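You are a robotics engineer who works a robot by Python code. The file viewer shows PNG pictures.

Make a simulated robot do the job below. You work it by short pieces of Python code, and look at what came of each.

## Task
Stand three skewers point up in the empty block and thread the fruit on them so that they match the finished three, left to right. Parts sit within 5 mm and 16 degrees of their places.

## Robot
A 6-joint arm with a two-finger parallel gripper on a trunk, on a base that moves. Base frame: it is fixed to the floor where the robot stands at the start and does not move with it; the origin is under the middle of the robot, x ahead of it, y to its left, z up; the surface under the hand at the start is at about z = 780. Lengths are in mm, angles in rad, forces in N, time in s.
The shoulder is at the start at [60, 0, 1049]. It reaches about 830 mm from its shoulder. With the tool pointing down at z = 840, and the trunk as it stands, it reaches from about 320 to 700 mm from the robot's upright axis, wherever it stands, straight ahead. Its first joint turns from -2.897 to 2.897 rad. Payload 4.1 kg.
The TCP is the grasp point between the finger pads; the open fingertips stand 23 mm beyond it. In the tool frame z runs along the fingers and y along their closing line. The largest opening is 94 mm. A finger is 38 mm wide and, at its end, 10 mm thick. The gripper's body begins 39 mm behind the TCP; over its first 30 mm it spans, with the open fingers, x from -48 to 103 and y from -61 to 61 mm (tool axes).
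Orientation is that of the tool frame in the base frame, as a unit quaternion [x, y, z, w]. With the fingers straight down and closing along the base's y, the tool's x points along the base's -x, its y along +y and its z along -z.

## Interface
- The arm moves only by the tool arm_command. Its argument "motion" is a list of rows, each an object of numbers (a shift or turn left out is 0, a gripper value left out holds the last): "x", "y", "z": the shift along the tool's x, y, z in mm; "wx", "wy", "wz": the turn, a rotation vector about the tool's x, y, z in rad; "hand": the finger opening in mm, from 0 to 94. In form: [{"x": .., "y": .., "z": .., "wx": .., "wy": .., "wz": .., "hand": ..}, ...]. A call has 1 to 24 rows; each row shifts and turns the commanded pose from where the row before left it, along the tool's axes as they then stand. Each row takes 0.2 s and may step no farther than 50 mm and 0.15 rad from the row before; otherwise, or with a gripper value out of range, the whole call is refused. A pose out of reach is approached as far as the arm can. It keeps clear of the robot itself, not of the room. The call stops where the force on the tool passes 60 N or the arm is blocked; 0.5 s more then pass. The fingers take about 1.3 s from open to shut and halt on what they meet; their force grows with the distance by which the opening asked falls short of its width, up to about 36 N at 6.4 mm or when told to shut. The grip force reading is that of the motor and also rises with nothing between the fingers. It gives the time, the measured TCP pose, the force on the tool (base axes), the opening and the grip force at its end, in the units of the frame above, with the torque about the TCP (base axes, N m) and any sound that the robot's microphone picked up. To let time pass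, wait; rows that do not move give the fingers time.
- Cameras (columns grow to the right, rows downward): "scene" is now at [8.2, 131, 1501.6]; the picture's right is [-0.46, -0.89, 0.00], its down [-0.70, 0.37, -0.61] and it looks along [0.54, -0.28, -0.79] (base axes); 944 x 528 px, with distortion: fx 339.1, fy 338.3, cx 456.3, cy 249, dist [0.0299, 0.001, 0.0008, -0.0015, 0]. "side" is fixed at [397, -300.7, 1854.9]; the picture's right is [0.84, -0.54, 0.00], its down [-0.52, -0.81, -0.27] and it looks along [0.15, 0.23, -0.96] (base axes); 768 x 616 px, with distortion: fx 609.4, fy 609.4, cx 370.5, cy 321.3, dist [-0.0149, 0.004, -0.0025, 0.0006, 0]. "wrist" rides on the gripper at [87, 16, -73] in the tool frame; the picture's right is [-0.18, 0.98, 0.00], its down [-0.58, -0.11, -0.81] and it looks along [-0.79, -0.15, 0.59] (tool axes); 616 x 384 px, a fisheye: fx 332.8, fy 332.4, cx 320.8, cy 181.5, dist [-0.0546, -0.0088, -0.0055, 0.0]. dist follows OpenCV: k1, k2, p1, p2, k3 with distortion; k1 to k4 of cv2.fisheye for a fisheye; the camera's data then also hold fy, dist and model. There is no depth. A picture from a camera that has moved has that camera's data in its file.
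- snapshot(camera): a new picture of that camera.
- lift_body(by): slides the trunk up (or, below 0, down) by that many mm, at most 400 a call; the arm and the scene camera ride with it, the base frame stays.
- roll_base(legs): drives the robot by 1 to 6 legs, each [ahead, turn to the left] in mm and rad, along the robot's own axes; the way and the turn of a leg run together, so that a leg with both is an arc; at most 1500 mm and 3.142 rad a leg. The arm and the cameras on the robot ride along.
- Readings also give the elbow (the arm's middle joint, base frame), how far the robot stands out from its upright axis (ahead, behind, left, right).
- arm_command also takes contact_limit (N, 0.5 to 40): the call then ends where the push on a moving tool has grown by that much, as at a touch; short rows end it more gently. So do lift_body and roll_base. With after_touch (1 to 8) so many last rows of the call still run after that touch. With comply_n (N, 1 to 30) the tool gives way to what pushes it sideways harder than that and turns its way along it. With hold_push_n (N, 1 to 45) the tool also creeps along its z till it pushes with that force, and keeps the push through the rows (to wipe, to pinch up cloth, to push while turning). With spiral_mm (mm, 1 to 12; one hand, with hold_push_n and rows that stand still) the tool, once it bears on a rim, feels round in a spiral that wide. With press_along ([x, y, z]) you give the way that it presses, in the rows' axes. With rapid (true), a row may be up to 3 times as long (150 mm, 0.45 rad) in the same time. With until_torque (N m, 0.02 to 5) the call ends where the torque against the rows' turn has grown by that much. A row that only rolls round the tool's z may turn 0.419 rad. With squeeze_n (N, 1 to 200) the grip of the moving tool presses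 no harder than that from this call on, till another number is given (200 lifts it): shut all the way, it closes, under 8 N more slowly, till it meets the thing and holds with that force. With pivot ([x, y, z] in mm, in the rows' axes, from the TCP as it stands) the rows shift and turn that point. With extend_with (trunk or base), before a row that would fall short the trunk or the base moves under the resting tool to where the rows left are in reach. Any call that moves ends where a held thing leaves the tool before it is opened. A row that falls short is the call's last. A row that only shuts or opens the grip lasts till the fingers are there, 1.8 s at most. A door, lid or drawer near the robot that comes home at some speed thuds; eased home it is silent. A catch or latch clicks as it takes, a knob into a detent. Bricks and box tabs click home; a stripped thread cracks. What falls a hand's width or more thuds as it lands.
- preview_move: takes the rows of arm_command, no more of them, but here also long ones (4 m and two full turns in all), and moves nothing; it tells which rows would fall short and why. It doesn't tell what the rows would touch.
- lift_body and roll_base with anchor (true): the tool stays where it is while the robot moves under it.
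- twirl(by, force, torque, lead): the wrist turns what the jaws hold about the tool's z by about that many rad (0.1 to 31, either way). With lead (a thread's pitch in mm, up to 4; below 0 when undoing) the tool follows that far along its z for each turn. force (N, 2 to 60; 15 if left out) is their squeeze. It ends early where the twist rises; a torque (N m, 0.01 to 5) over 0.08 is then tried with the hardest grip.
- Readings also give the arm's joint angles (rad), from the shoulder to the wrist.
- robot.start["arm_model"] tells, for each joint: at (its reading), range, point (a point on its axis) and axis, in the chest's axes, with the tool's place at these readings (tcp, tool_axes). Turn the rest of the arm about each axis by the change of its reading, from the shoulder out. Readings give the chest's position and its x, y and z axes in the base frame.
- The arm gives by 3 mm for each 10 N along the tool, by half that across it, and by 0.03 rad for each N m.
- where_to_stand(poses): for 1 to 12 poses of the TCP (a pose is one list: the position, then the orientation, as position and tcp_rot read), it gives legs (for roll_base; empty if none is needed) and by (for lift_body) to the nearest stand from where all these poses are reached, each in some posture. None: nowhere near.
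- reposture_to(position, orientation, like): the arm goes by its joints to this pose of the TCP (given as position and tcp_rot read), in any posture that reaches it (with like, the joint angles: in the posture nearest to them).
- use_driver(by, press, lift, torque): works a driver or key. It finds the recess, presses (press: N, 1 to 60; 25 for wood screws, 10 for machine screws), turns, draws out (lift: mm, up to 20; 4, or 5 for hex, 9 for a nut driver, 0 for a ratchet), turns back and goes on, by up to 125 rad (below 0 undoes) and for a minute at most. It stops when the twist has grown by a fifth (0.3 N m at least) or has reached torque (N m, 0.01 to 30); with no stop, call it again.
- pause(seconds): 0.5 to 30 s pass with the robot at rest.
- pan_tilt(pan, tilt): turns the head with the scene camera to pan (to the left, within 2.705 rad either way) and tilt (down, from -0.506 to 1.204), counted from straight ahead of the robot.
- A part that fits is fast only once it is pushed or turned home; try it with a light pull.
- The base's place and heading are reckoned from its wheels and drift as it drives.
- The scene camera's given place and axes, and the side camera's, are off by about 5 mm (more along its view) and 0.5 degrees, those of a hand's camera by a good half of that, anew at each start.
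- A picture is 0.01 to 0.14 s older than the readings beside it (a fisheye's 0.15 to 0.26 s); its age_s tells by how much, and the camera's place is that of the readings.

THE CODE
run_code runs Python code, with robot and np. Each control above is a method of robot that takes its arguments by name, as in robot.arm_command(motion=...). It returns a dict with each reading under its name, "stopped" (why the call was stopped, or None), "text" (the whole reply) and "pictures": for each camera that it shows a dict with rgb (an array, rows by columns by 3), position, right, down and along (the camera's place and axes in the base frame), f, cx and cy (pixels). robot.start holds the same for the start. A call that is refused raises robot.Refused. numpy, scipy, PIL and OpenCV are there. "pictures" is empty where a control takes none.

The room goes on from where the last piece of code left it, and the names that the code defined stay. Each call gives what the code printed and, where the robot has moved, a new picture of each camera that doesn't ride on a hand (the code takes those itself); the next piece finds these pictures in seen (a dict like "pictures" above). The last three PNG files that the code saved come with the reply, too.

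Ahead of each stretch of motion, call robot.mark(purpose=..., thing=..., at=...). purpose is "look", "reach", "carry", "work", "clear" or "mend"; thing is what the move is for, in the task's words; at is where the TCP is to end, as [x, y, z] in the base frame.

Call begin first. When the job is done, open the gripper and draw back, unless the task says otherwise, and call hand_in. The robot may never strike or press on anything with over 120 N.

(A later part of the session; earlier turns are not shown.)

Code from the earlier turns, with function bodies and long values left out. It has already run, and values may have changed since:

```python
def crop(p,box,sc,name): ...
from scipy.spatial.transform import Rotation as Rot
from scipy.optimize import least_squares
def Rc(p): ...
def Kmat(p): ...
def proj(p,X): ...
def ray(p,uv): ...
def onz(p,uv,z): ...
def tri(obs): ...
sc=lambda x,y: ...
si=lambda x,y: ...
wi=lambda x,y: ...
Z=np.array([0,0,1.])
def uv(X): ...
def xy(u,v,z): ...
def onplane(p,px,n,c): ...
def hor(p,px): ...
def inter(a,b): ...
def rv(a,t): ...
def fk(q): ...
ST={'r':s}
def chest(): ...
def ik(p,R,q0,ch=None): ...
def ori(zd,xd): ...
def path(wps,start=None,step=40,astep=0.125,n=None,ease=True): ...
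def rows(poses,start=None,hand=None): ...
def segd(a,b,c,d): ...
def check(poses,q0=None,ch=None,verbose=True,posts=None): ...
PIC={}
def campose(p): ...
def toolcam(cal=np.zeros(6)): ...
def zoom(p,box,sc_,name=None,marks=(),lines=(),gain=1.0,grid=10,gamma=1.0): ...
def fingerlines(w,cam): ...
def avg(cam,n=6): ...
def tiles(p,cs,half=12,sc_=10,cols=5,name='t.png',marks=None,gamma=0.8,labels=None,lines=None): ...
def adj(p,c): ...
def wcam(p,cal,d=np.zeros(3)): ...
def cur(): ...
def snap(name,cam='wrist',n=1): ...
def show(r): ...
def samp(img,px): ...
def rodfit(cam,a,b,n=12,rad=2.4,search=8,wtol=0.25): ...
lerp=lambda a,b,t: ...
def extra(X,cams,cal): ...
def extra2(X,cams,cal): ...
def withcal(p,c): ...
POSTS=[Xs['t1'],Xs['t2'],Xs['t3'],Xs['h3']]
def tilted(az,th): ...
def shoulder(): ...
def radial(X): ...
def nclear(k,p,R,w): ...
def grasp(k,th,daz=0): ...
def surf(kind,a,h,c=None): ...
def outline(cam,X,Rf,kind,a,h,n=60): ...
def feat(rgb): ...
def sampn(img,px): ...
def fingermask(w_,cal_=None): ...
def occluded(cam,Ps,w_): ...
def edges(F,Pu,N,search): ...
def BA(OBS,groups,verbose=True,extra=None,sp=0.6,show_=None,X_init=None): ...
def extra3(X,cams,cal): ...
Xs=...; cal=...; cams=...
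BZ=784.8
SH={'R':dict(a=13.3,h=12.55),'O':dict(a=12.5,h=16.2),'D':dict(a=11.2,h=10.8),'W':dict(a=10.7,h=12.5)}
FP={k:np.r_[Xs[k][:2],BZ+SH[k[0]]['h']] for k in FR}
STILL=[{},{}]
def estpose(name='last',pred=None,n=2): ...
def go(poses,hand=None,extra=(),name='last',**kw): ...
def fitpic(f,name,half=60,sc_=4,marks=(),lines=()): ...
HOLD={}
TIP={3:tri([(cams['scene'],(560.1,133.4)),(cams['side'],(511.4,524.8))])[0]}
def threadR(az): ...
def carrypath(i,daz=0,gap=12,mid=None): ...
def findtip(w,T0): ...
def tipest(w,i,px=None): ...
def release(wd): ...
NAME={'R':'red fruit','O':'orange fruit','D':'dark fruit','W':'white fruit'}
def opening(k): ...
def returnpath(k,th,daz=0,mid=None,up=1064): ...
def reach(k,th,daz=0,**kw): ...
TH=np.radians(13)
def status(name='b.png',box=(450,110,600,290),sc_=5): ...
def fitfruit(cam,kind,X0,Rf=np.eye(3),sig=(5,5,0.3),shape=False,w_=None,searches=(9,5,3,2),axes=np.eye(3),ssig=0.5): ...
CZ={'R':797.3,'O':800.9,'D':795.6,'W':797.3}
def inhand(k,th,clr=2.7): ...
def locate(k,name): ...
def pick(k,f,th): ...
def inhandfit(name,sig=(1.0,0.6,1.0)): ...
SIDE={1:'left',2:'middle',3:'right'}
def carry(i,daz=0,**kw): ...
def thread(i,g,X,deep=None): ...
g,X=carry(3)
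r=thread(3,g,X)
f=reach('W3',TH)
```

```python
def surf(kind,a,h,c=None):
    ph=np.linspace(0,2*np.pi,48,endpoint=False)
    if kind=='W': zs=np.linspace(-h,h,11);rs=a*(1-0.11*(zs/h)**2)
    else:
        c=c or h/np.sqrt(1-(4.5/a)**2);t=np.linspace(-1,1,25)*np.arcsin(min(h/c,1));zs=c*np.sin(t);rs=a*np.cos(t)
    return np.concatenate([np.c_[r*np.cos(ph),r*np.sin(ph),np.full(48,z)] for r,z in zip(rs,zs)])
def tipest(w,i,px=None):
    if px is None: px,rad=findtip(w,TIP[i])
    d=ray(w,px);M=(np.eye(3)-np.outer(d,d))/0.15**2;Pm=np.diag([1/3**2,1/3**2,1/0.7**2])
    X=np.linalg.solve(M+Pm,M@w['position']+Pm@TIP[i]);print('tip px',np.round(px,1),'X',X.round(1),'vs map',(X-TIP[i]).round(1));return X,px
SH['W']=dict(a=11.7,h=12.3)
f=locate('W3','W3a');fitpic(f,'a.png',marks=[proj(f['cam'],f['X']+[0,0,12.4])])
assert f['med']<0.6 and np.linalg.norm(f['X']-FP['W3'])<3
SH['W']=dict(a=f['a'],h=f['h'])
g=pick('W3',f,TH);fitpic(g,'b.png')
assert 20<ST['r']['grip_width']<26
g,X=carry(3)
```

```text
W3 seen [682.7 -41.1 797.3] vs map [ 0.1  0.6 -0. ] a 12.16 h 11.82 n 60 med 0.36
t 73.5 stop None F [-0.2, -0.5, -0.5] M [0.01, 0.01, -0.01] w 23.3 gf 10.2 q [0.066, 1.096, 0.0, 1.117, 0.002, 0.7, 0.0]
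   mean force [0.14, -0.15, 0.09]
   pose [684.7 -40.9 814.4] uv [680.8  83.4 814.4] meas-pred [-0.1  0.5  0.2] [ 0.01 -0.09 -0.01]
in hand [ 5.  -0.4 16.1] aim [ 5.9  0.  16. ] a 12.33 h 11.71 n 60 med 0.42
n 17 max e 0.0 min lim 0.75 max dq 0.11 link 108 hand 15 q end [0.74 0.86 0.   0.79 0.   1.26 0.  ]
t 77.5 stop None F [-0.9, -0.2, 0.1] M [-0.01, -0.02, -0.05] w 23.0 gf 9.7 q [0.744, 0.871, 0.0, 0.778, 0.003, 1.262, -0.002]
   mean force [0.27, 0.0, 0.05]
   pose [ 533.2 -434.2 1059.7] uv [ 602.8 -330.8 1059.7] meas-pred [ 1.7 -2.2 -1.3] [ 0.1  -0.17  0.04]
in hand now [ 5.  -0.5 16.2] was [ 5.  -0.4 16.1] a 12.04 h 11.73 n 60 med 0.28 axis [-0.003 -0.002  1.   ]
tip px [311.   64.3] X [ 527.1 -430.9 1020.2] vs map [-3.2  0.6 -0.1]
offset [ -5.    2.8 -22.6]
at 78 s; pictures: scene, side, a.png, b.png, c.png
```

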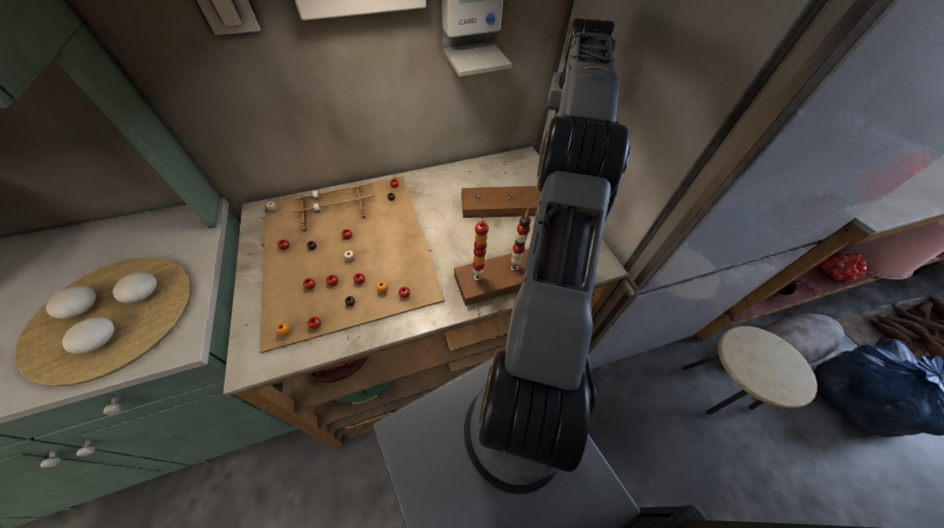

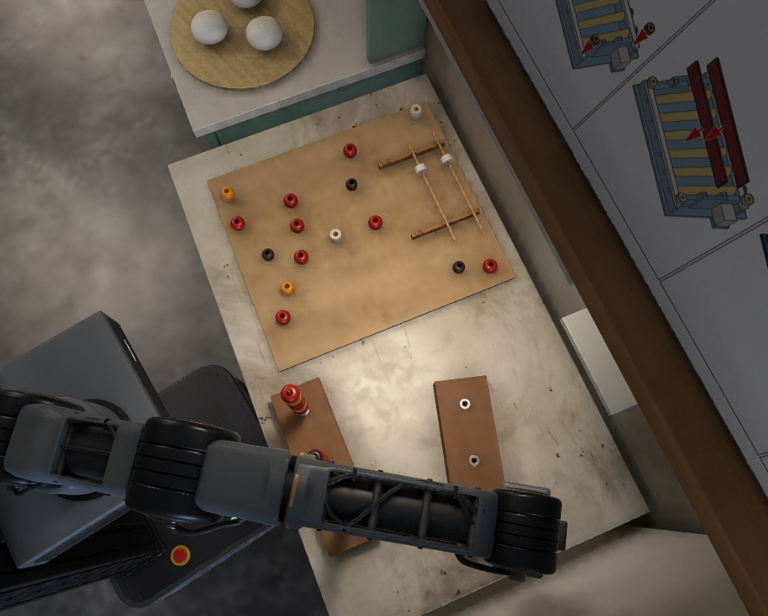

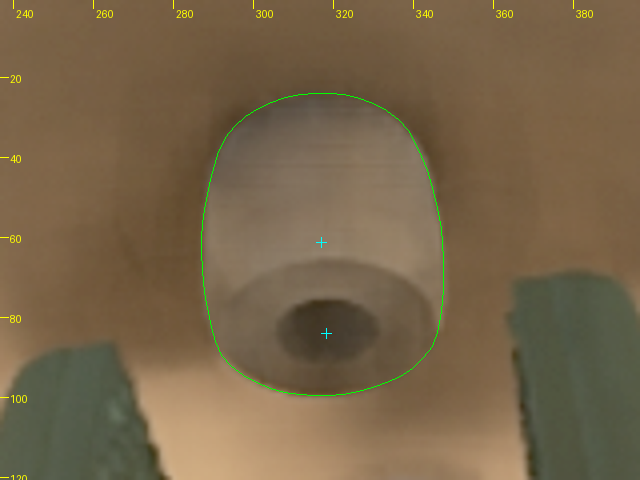

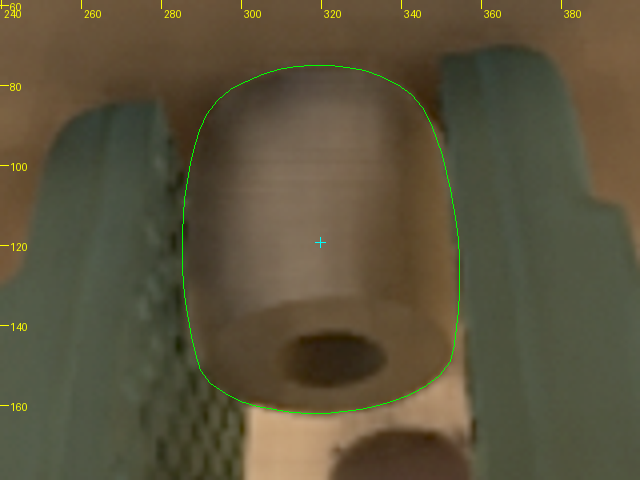

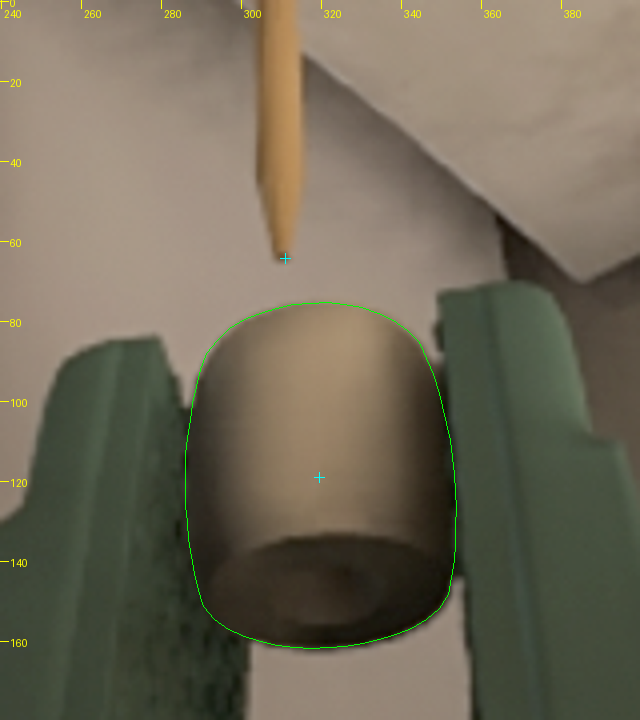

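```python
r=thread(3,g,X+[0.4,-0.3,0])
assert r['stopped'] is None
release(opening('R4'))
print([round(nclear('R4',*grasp('R4',TH,np.radians(d)),opening('R4'))) for d in (-30,-15,0,15,30,45)],[round(nclear('R5',*grasp('R5',TH,np.radians(d)),opening('R5'))) for d in (-30,-15,0,15,30,45)])
f=reach('R4',TH,np.radians(15));fitpic(f,'a.png');status()
SIh=avg('side',4);zoom(SIh,(465,500,525,540),10,'c.png',gamma=0.7)
```

```text
shift [-4.6  2.5  0. ] drop 72.0
t 80.9 stop None F [0.1, 0.4, -0.1] M [0.02, 0.01, -0.02] w 23.0 gf 9.9 q [0.747, 0.874, 0.0, 0.984, 0.003, 1.054, -0.005]
   pose [ 528.2 -431.9  988.4] uv [ 597.5 -329.5  988.4] meas-pred [-0.6 -0.3  0.9] [ 0.01 -0.11  0.08]
t 81.7 stop None F [-0.1, -0.2, 0.6] M [-0.01, 0.02, -0.01] w 40.2 gf 0.0 q [0.747, 0.874, 0.0, 0.983, 0.003, 1.054, -0.005]
   mean force [-0.17, -0.03, 0.26]
   pose [ 528.1 -432.   988.5] uv [ 597.4 -329.6  988.5] meas-pred [-0.1 -0.2  0.2] [ 0.01 -0.08  0.06]
[12, 8, 5, 12, 14, 14] [2, -3, 2, 9, 15, 20]
n 21 max e 0.0 min lim 0.67 max dq 0.18 link 51 hand 0 q end [-0.25  0.66  0.    1.88  0.17  0.39 -0.43]
neighbours 12
t 86.4 stop None F [0.6, -0.3, 0.7] M [0.0, 0.0, 0.01] w 40.2 gf 0.1 q [-0.25, 0.661, 0.0, 1.873, 0.159, 0.4, -0.422]
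   mean force [0.33, 0.2, -0.03]
   pose [521.6 129.3 844.1] uv [489.7 221.4 844.1] meas-pred [-1.3  0.6  0.7] [-0.14  0.33 -0.05]
R4 seen [519.4 127.9 797.3] vs map [-1.3  0.1 -0. ] a 13.47 h 13.29 n 60 med 0.23
at 86 s; pictures: scene, side, a.png, b.png, c.png
```

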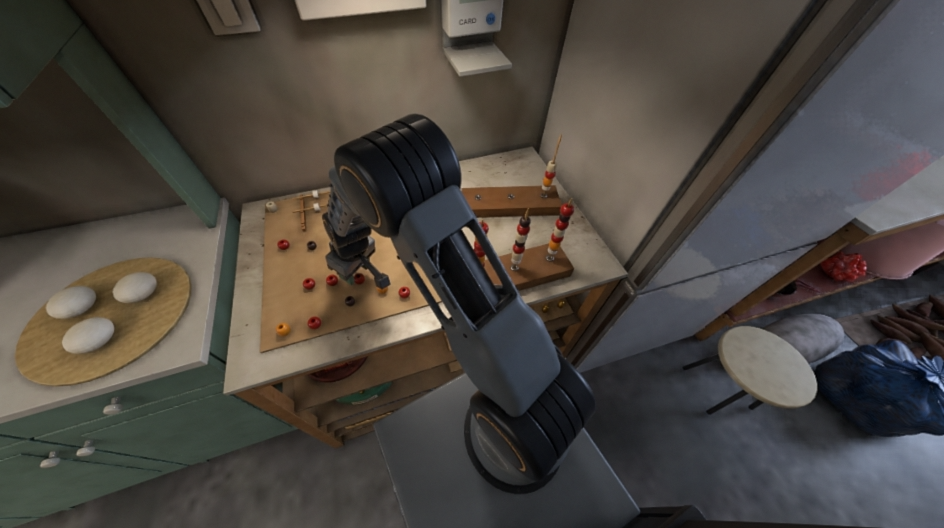

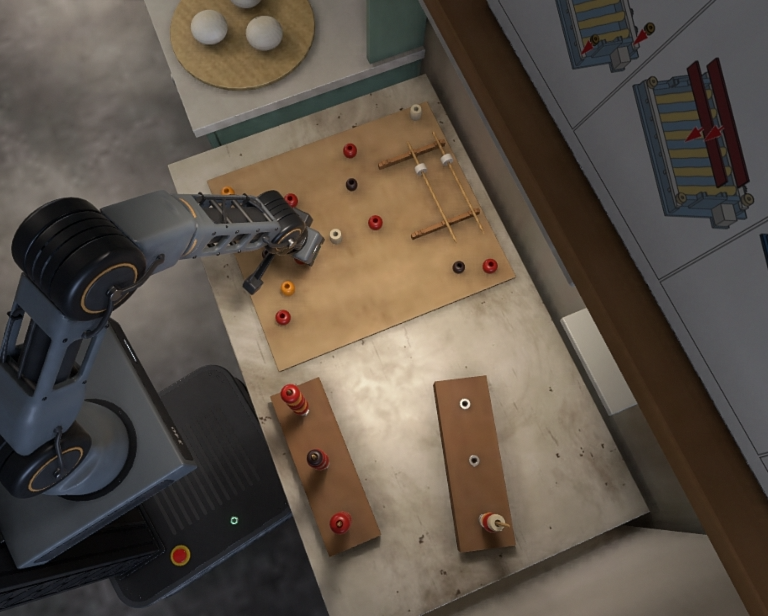

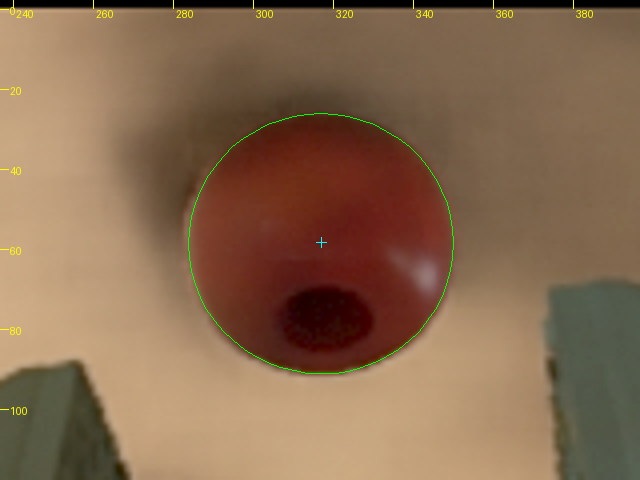

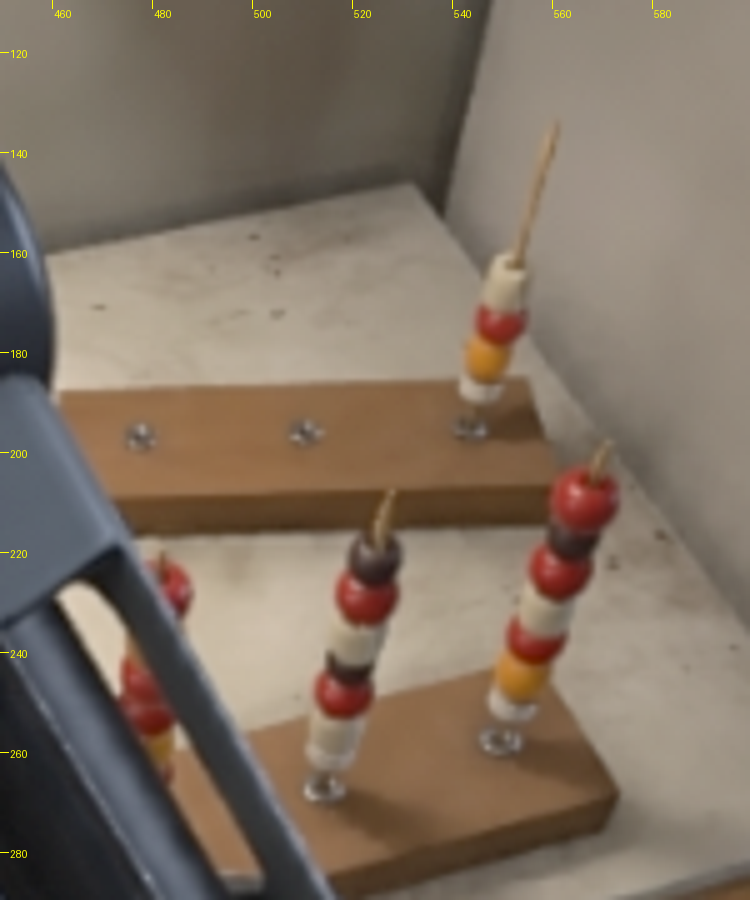

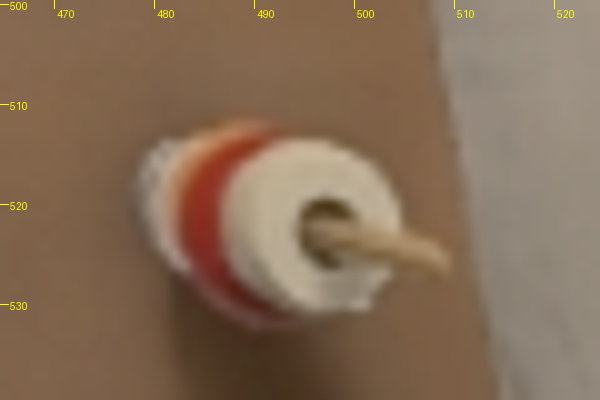

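```python
SIs=withcal(SIh,'side');TIP[3]=onz(SIs,(508.9,526.3),1020.4);print(TIP[3])
ORD={1:'RORROR',2:'WRDWRD',3:'ORWRDR'}
HH={'R':24.6,'O':31.5,'D':21.0,'W':24.3}
w0c=cams['w0'];SCs=withcal(avg('scene',4),'scene')
def seats(i,z0=857): 
    h=np.array([HH[c] for c in ORD[i]]);return z0+np.cumsum(h)-h/2
Ls=[]
for i in (1,2,3):
    zs=[]
    for c,z in zip(ORD[i],seats(i)):
        X0=np.r_[Xs['t%d'%i][:2],z];ff=fitfruit(w0c,c,X0,sig=(.3,.3,5),searches=(5,3,2));zs.append(ff['X'][2]);Ls.append(np.r_[ff['Pu'],ff['Pu'][:1]])
    print(i,seats(i).round(1),np.round(zs,1))
zoom(w0c,(200,0,616,190),3,'a.png',lines=Ls,grid=0)
g=pick('R4',f,TH);fitpic(g,'b.png')
assert 24<ST['r']['grip_width']<29
g,X=carry(3)
```

```text
[ 526.636 -431.401 1020.4  ]
1 [ 869.3  897.4  925.4  950.   978.  1006.1] [ 870.   893.7  920.8  943.2  978.7 1003.2]
2 [869.2 893.6 916.4 939.  963.5 986.3] [861.1 894.  911.9 937.1 960.1 979.4]
3 [872.8 900.8 925.2 949.7 972.5 995.3] [874.  894.8 920.9 944.8 972.3 993.2]
t 89.2 stop None F [-0.3, -0.1, 0.4] M [-0.04, 0.03, 0.0] w 27.1 gf 9.7 q [-0.251, 0.735, 0.0, 1.861, 0.185, 0.337, -0.449]
   mean force [0.15, -0.06, 0.02]
   pose [521.5 129.3 814.4] uv [489.6 221.3 814.4] meas-pred [-0.2  0.2  0.2] [-0.09  0.12 -0.02]
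in hand [ 6.3 -0.1 16.2] aim [ 5.9  0.  16. ] a 13.49 h 13.20 n 60 med 0.36
n 20 max e 0.0 min lim 0.67 max dq 0.16 link 110 hand 17 q end [ 0.75  0.86  0.    0.79 -0.    1.27  0.  ]
t 93.6 stop None F [0.6, 0.7, -0.4] M [-0.02, 0.01, -0.01] w 27.1 gf 9.5 q [0.747, 0.855, 0.0, 0.803, 0.005, 1.26, -0.007]
   mean force [0.17, -0.28, -0.31]
   pose [ 528.1 -432.5 1061.2] uv [ 597.5 -330.1 1061.2] meas-pred [-0.7  0.7 -2.2] [ 0.11 -0.2   0.29]
in hand now [ 6.3 -0.1 16.2] was [ 6.3 -0.1 16.2] a 13.65 h 13.23 n 60 med 0.30 axis [-0.003 -0.002  1.   ]
tip px [319.7  72.1] X [ 528.3 -431.9 1020.5] vs map [ 1.7 -0.5  0.1]
offset [  2.1  -1.1 -23.6]
at 94 s; pictures: scene, side, a.png, b.png, c.png
```

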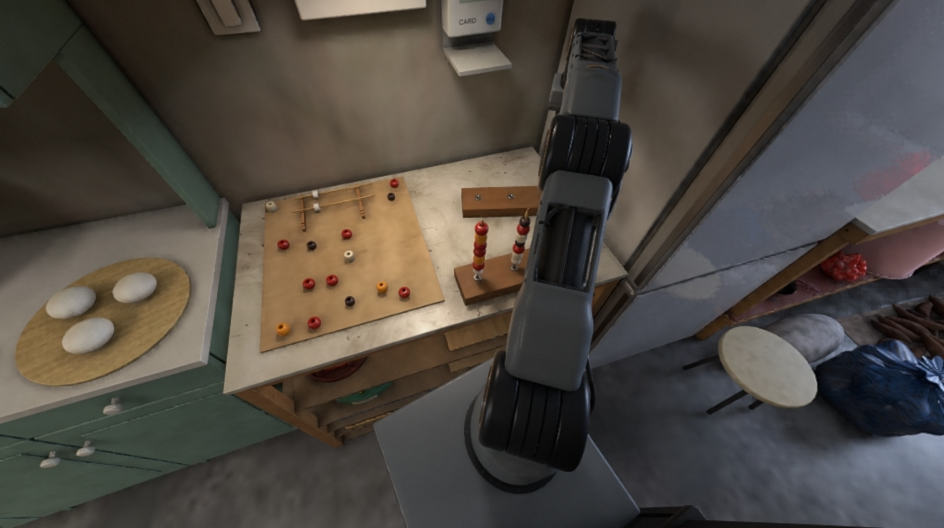

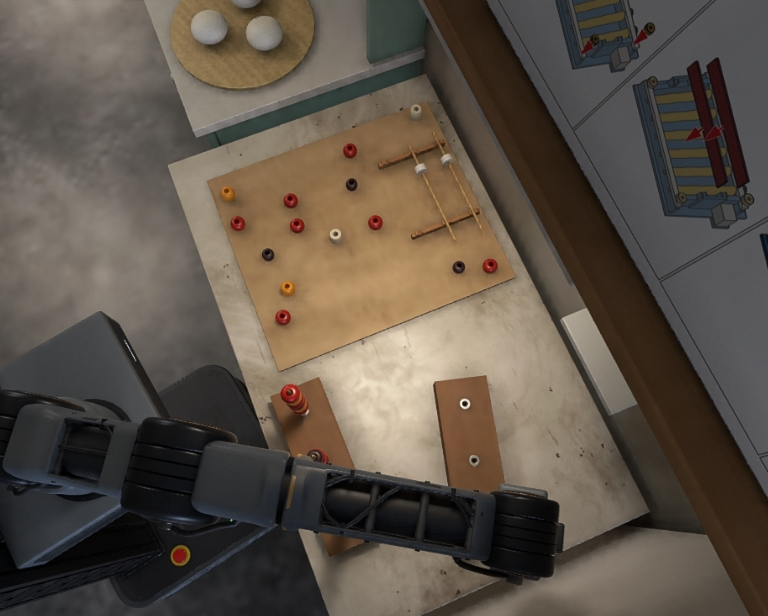

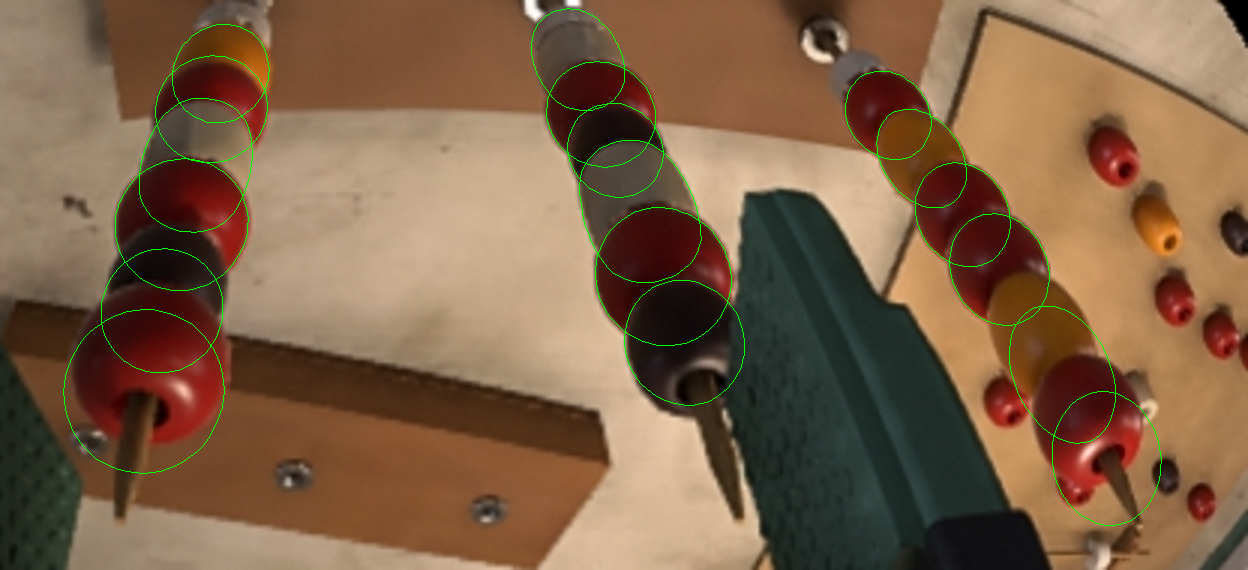

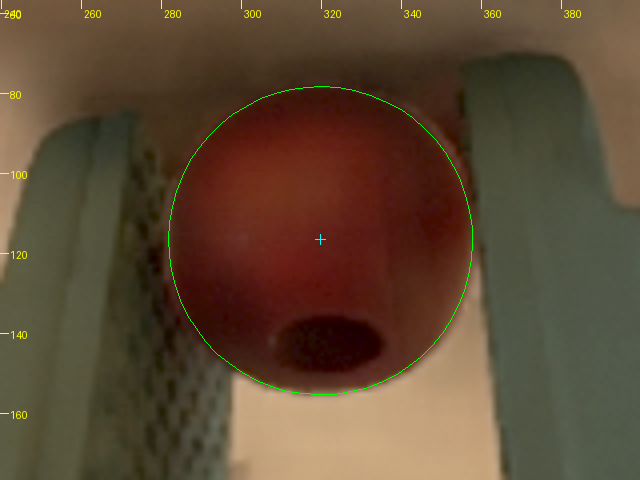

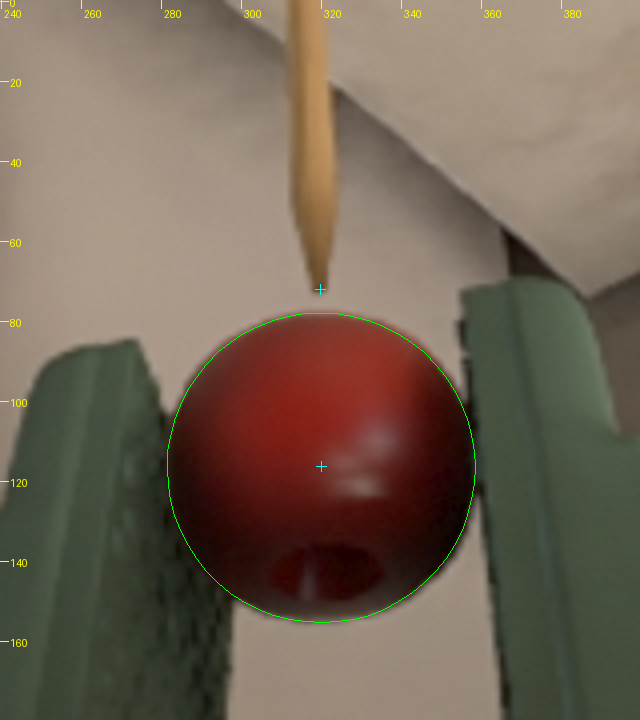

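```python
r=thread(3,g,lerp(X,TIP[3],0.35))
assert r['stopped'] is None
release(opening('D1'))
def bestaz(k,th,opts=(0,-15,15,-30,30,-45,45),need=11):
    c=[nclear(k,*grasp(k,th,np.radians(d)),opening(k)) for d in opts];print(k,dict(zip(opts,np.round(c))))
    for d,x in zip(opts,c):
        if x>=need: return np.radians(d)
    return np.radians(opts[int(np.argmax(c))])
f=reach('D1',TH,bestaz('D1',TH));fitpic(f,'a.png');status()
SIh=avg('side',4);zoom(SIh,(465,500,525,540),10,'c.png',gamma=0.7)
for i,c,z in ((1,'R',996),(2,'D',980),(3,'R',988)):
    ff=fitfruit(w0c,c,np.r_[Xs['t%d'%i][:2],z],sig=(1.5,1.5,5),searches=(6,4,3,2));print(i,ff['X'],ff['med'])
```

```text
shift [ 1.5 -1.   0. ] drop 74.4
t 97.3 stop None F [-0.1, -0.6, -0.1] M [0.0, -0.03, 0.01] w 27.1 gf 9.8 q [0.747, 0.89, 0.0, 0.96, 0.005, 1.066, -0.007]
   pose [ 529.3 -433.4  986.4] uv [ 598.8 -330.8  986.4] meas-pred [-0.5  0.1 -0.6] [-0.02 -0.22  0.24]
t 97.9 stop None F [0.2, 0.7, 0.4] M [0.0, -0.02, 0.0] w 35.0 gf 0.1 q [0.747, 0.892, 0.0, 0.958, 0.005, 1.066, -0.007]
   mean force [0.01, 0.08, -0.27]
   pose [ 529.1 -433.6  986.1] uv [ 598.7 -330.9  986.1] meas-pred [-0.2 -0.2 -0.4] [-0.01 -0.16  0.18]
D1 {0: np.float64(29.0), -15: np.float64(31.0), 15: np.float64(31.0), -30: np.float64(32.0), 30: np.float64(25.0), -45: np.float64(24.0), 45: np.float64(22.0)}
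n 22 max e 0.0 min lim 0.52 max dq 0.20 link 48 hand 0 q end [-0.38  0.6   0.    2.02  0.    0.29  0.  ]
neighbours 29
t 103.1 stop None F [0.0, 0.4, -0.7] M [-0.01, 0.01, -0.01] w 35.0 gf 0.0 q [-0.384, 0.6, 0.0, 2.011, -0.003, 0.304, 0.009]
   mean force [-0.36, -0.19, -0.01]
   pose [475.2 167.7 841.5] uv [437.1 250.7 841.5] meas-pred [2.4 1.2 2.7] [-0.07  0.07 -0.28]
D1 seen [473.3 166.5 795.6] vs map [2.2 0.7 0. ] a 11.84 h 11.91 n 60 med 0.50
1 [ 376.698 -121.749  992.497] 0.24759403573753538
2 [ 360.123 -215.161  978.555] 0.9167336858590989
3 [ 342.778 -308.811  985.953] 0.5798535053186405
at 103 s; pictures: scene, side, a.png, b.png, c.png
```

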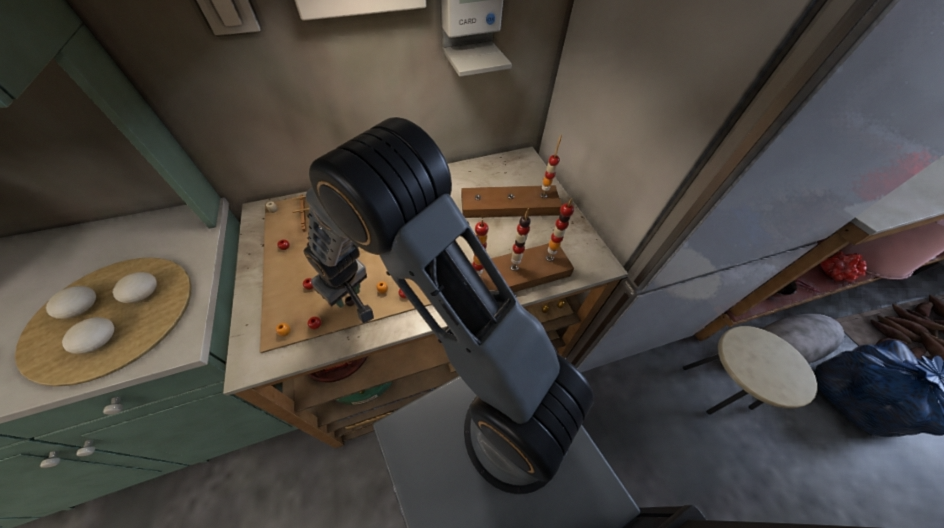

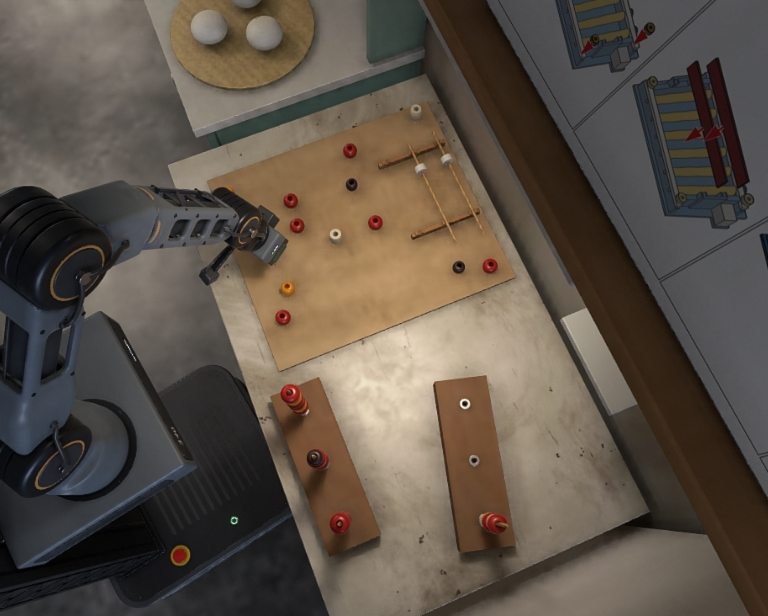

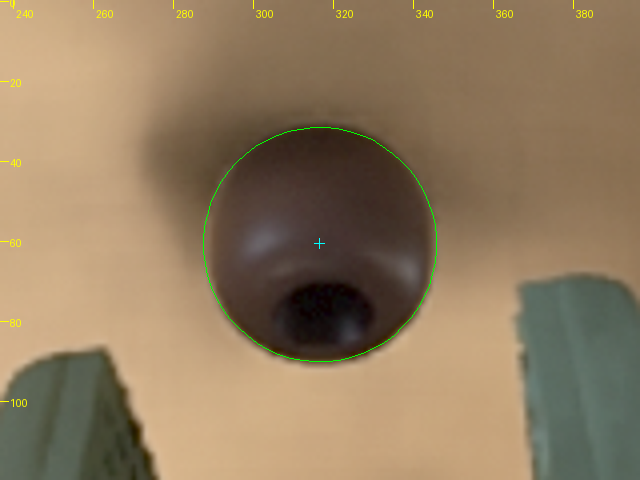

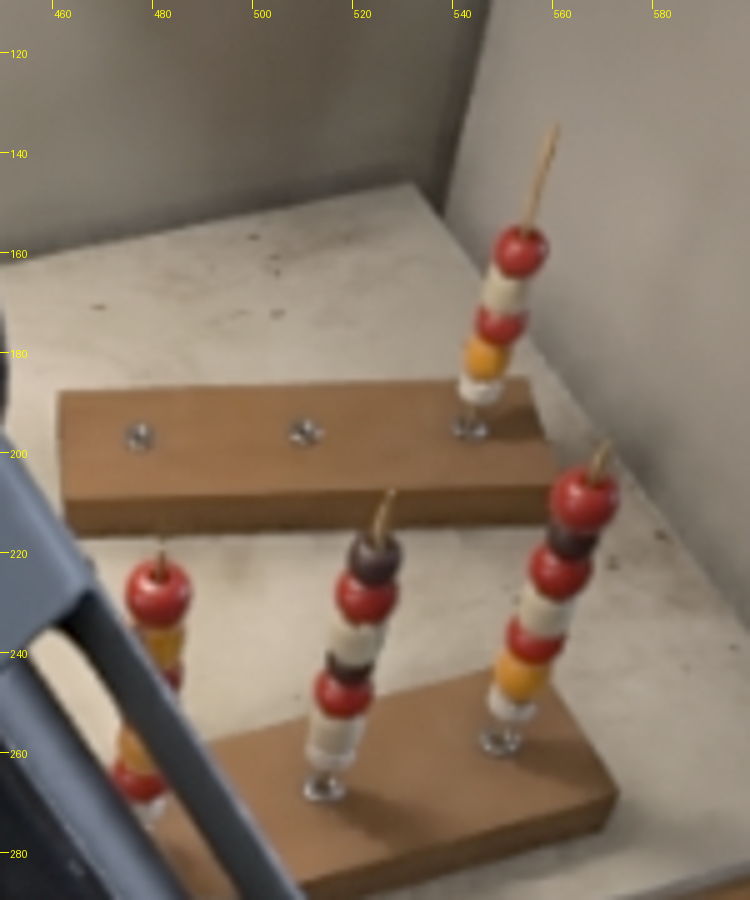

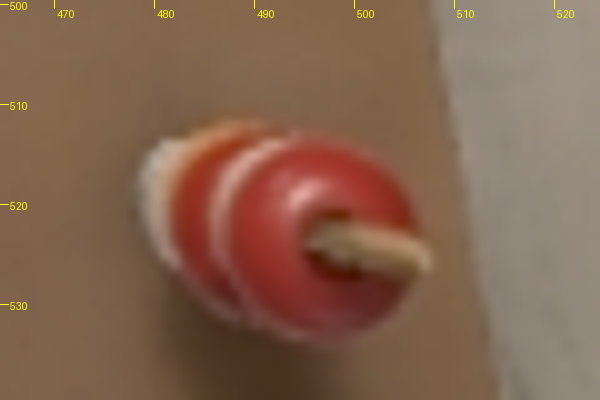

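```python
TIP[3]=onz(withcal(SIh,'side'),(507.3,525.8),1020.4)+[0.7,-0.3,0];print(TIP[3])
SH['D']=dict(a=11.8,h=11.7)
f=locate('D1','D1a')
g=pick('D1',f,TH);fitpic(g,'b.png')
assert 19<ST['r']['grip_width']<25
g,X=carry(3)
```

```text
[ 525.959 -430.064 1020.4  ]
D1 seen [473.2 166.5 795.6] vs map [2.1 0.7 0. ] a 11.81 h 12.18 n 60 med 0.22
t 105.6 stop None F [-1.1, -0.3, 3.1] M [-0.06, 0.05, 0.01] w 20.9 gf 10.2 q [-0.382, 0.672, 0.0, 2.0, -0.003, 0.246, 0.007]
   mean force [-0.18, -0.02, 3.07]
   pose [474.2 166.8 813.8] uv [436.3 249.7 813.8] meas-pred [-0.1 -0.1 -0.5] [-0.03  0.11 -0.2 ]
in hand [ 6.9 -0.2 17.3] aim [ 5.9  0.  17.7] a 11.91 h 11.97 n 51 med 0.57
n 20 max e 0.0 min lim 0.53 max dq 0.17 link 110 hand 17 q end [0.75 0.85 0.   0.8  0.   1.26 0.  ]
t 110.1 stop None F [1.1, -0.3, 0.1] M [0.01, 0.02, 0.0] w 20.9 gf 10.6 q [0.747, 0.855, 0.0, 0.805, 0.002, 1.264, 0.002]
   mean force [0.09, -0.25, 0.09]
   pose [ 527.4 -432.5 1059.6] uv [ 596.8 -330.2 1059.6] meas-pred [-0.8 -0.7 -2.9] [ 0.46  0.1  -0.19]
in hand now [ 6.9 -0.1 17.3] was [ 6.9 -0.2 17.3] a 11.70 h 12.00 n 51 med 0.29 axis [ 0.002 -0.008  1.   ]
tip px [321.3  70.9] X [ 526.4 -429.5 1020.4] vs map [ 0.5  0.5 -0. ]
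offset [  1.2   0.9 -20.8]
at 110 s; pictures: scene, side, b.png, c.png
```

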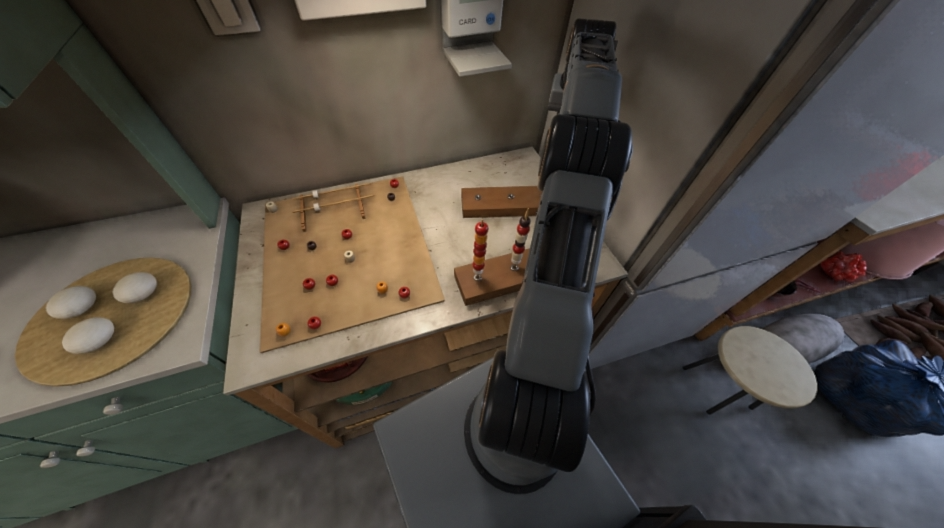

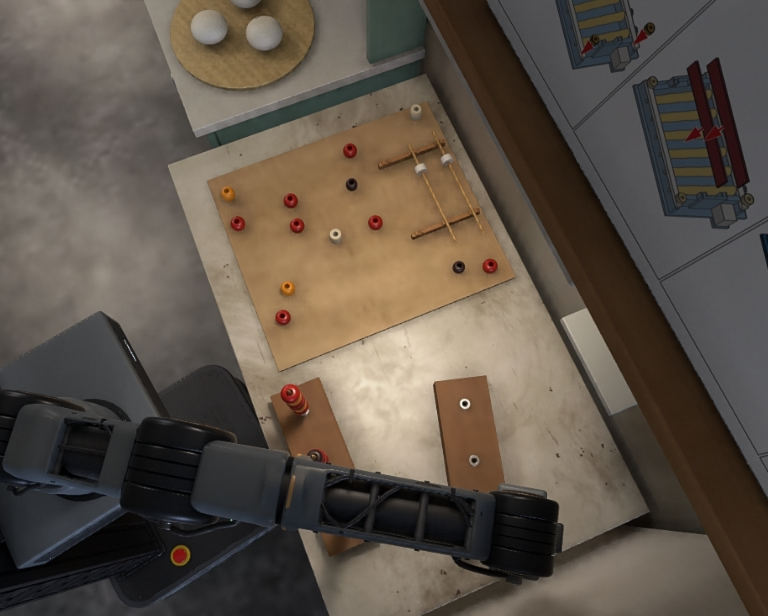

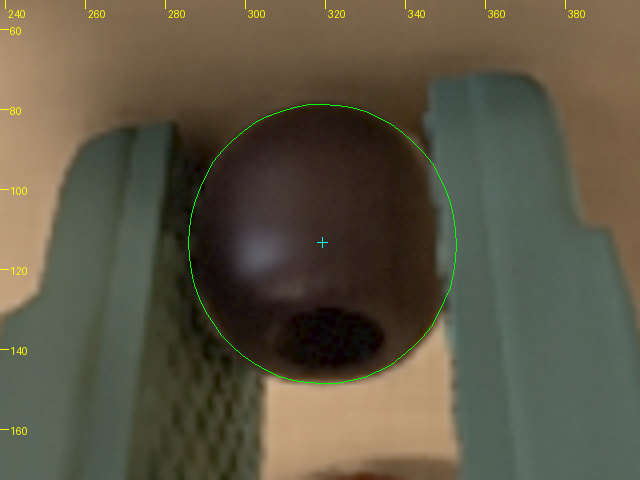

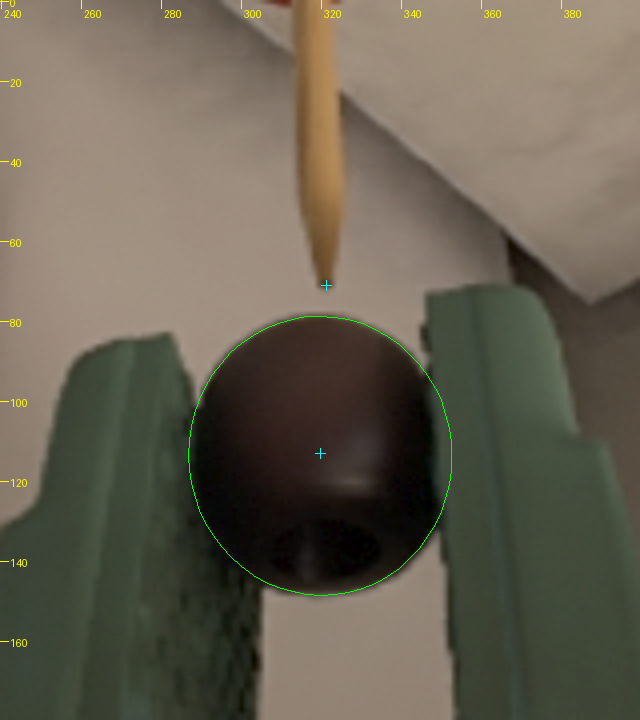

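```python
BZ=785.6
def locate(k,name,sx=1.1):
    w=wcam(PIC[name],cal);f=fitfruit(w,k[0],FP[k],sig=(6,6,0.1),shape=True,w_=PIC[name]['w'],searches=(10,6,3,2));f['cam']=w
    raw=f['X'].copy();d=ray(w,f['px']);M=(np.eye(3)-np.outer(d,d))/0.15**2;Pm=np.diag([1/sx**2,1/sx**2,1/0.7**2])
    f['X']=np.linalg.solve(M+Pm,M@w['position']+Pm@FP[k])
    print(k,'raw vs map',(raw-FP[k]).round(1),'fused',(f['X']-FP[k]).round(1),'a %.2f h %.2f'%(f['a'],f['h']),'n',f['n'],'med %.2f'%f['med']);return f
def pick(k,f,th):
    p,R=cur();Ra=f['cam']['R'];X=f['X'].copy()
    T=X-Ra@inhand(k,th)
    d=T-p;pa=[(p+d*[0.75,0.75,0.25],R),(p+d*[1,1,0.62],R),(p+d*[1,1,0.9],R),(T,R)]
    r=go(pa,extra=[{},{'hand':0}],squeeze_n=12,name=k+'g')
    w=wcam(PIC[k+'g'],cal);X0=w['tcp']+Ra@inhand(k,th)
    g=fitfruit(w,k[0],X0,sig=(1.0,1.0,0.7),shape=True,w_=r['grip_width']+1,searches=(7,4,3,2));g['cam']=w
    HOLD.update(k=k,t=w['R'].T@(g['X']-w['tcp']),ax=w['R'].T@Z,w=r['grip_width'])
    print('in hand',HOLD['t'].round(1),'aim',inhand(k,th).round(1),'a %.2f h %.2f'%(g['a'],g['h']),'n',g['n'],'med %.2f'%g['med']);return g
r=thread(3,g,X,deep=967)
assert r['stopped'] is None
release(opening('R5'))
f=reach('R5',TH,bestaz('R5',TH));fitpic(f,'a.png');status()
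SIh=avg('side',4);zoom(SIh,(465,500,525,540),10,'c.png',gamma=0.7)
```

```text
shift [1.2 0.9 0. ] drop 72.4
t 113.5 stop None F [-0.1, -0.2, 0.6] M [0.0, 0.01, -0.03] w 20.9 gf 9.7 q [0.744, 0.89, 0.0, 0.953, 0.002, 1.079, 0.003]
   pose [ 529.7 -431.7  988. ] uv [ 598.9 -329.   988. ] meas-pred [ 1.5 -0.2  1.2] [ 0.2   0.1  -0.12]
t 114.5 stop None F [-0.6, 0.1, 0.4] M [-0.01, -0.01, -0.02] w 39.7 gf 0.0 q [0.744, 0.89, 0.0, 0.953, 0.002, 1.079, 0.003]
   mean force [-0.38, 0.04, -0.34]
   pose [ 530.  -431.7  988.3] uv [ 599.2 -328.9  988.3] meas-pred [0.4 0.  0.4] [ 0.15  0.08 -0.09]
R5 {0: np.float64(2.0), -15: np.float64(-3.0), 15: np.float64(9.0), -30: np.float64(2.0), 30: np.float64(15.0), -45: np.float64(5.0), 45: np.float64(20.0)}
n 19 max e 0.0 min lim 0.31 max dq 0.21 link 51 hand 0 q end [-0.07  0.47  0.    2.26  0.51  0.25 -1.06]
neighbours 15
t 118.8 stop None F [0.1, 0.0, 1.0] M [0.0, -0.01, 0.0] w 39.7 gf 0.0 q [-0.07, 0.473, 0.0, 2.258, 0.511, 0.25, -1.061]
   mean force [0.48, 0.06, -0.4]
   pose [433.5  47.1 843.6] uv [417.8 124.5 843.6] meas-pred [-1.2  0.5 -1.2] [-0.06  0.09 -0.08]
R5 raw vs map [1.9 0.2 0. ] fused [ 1.4 -0.   0.5] a 13.75 h 13.36 n 60 med 0.21
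at 119 s; pictures: scene, side, a.png, b.png, c.png
```

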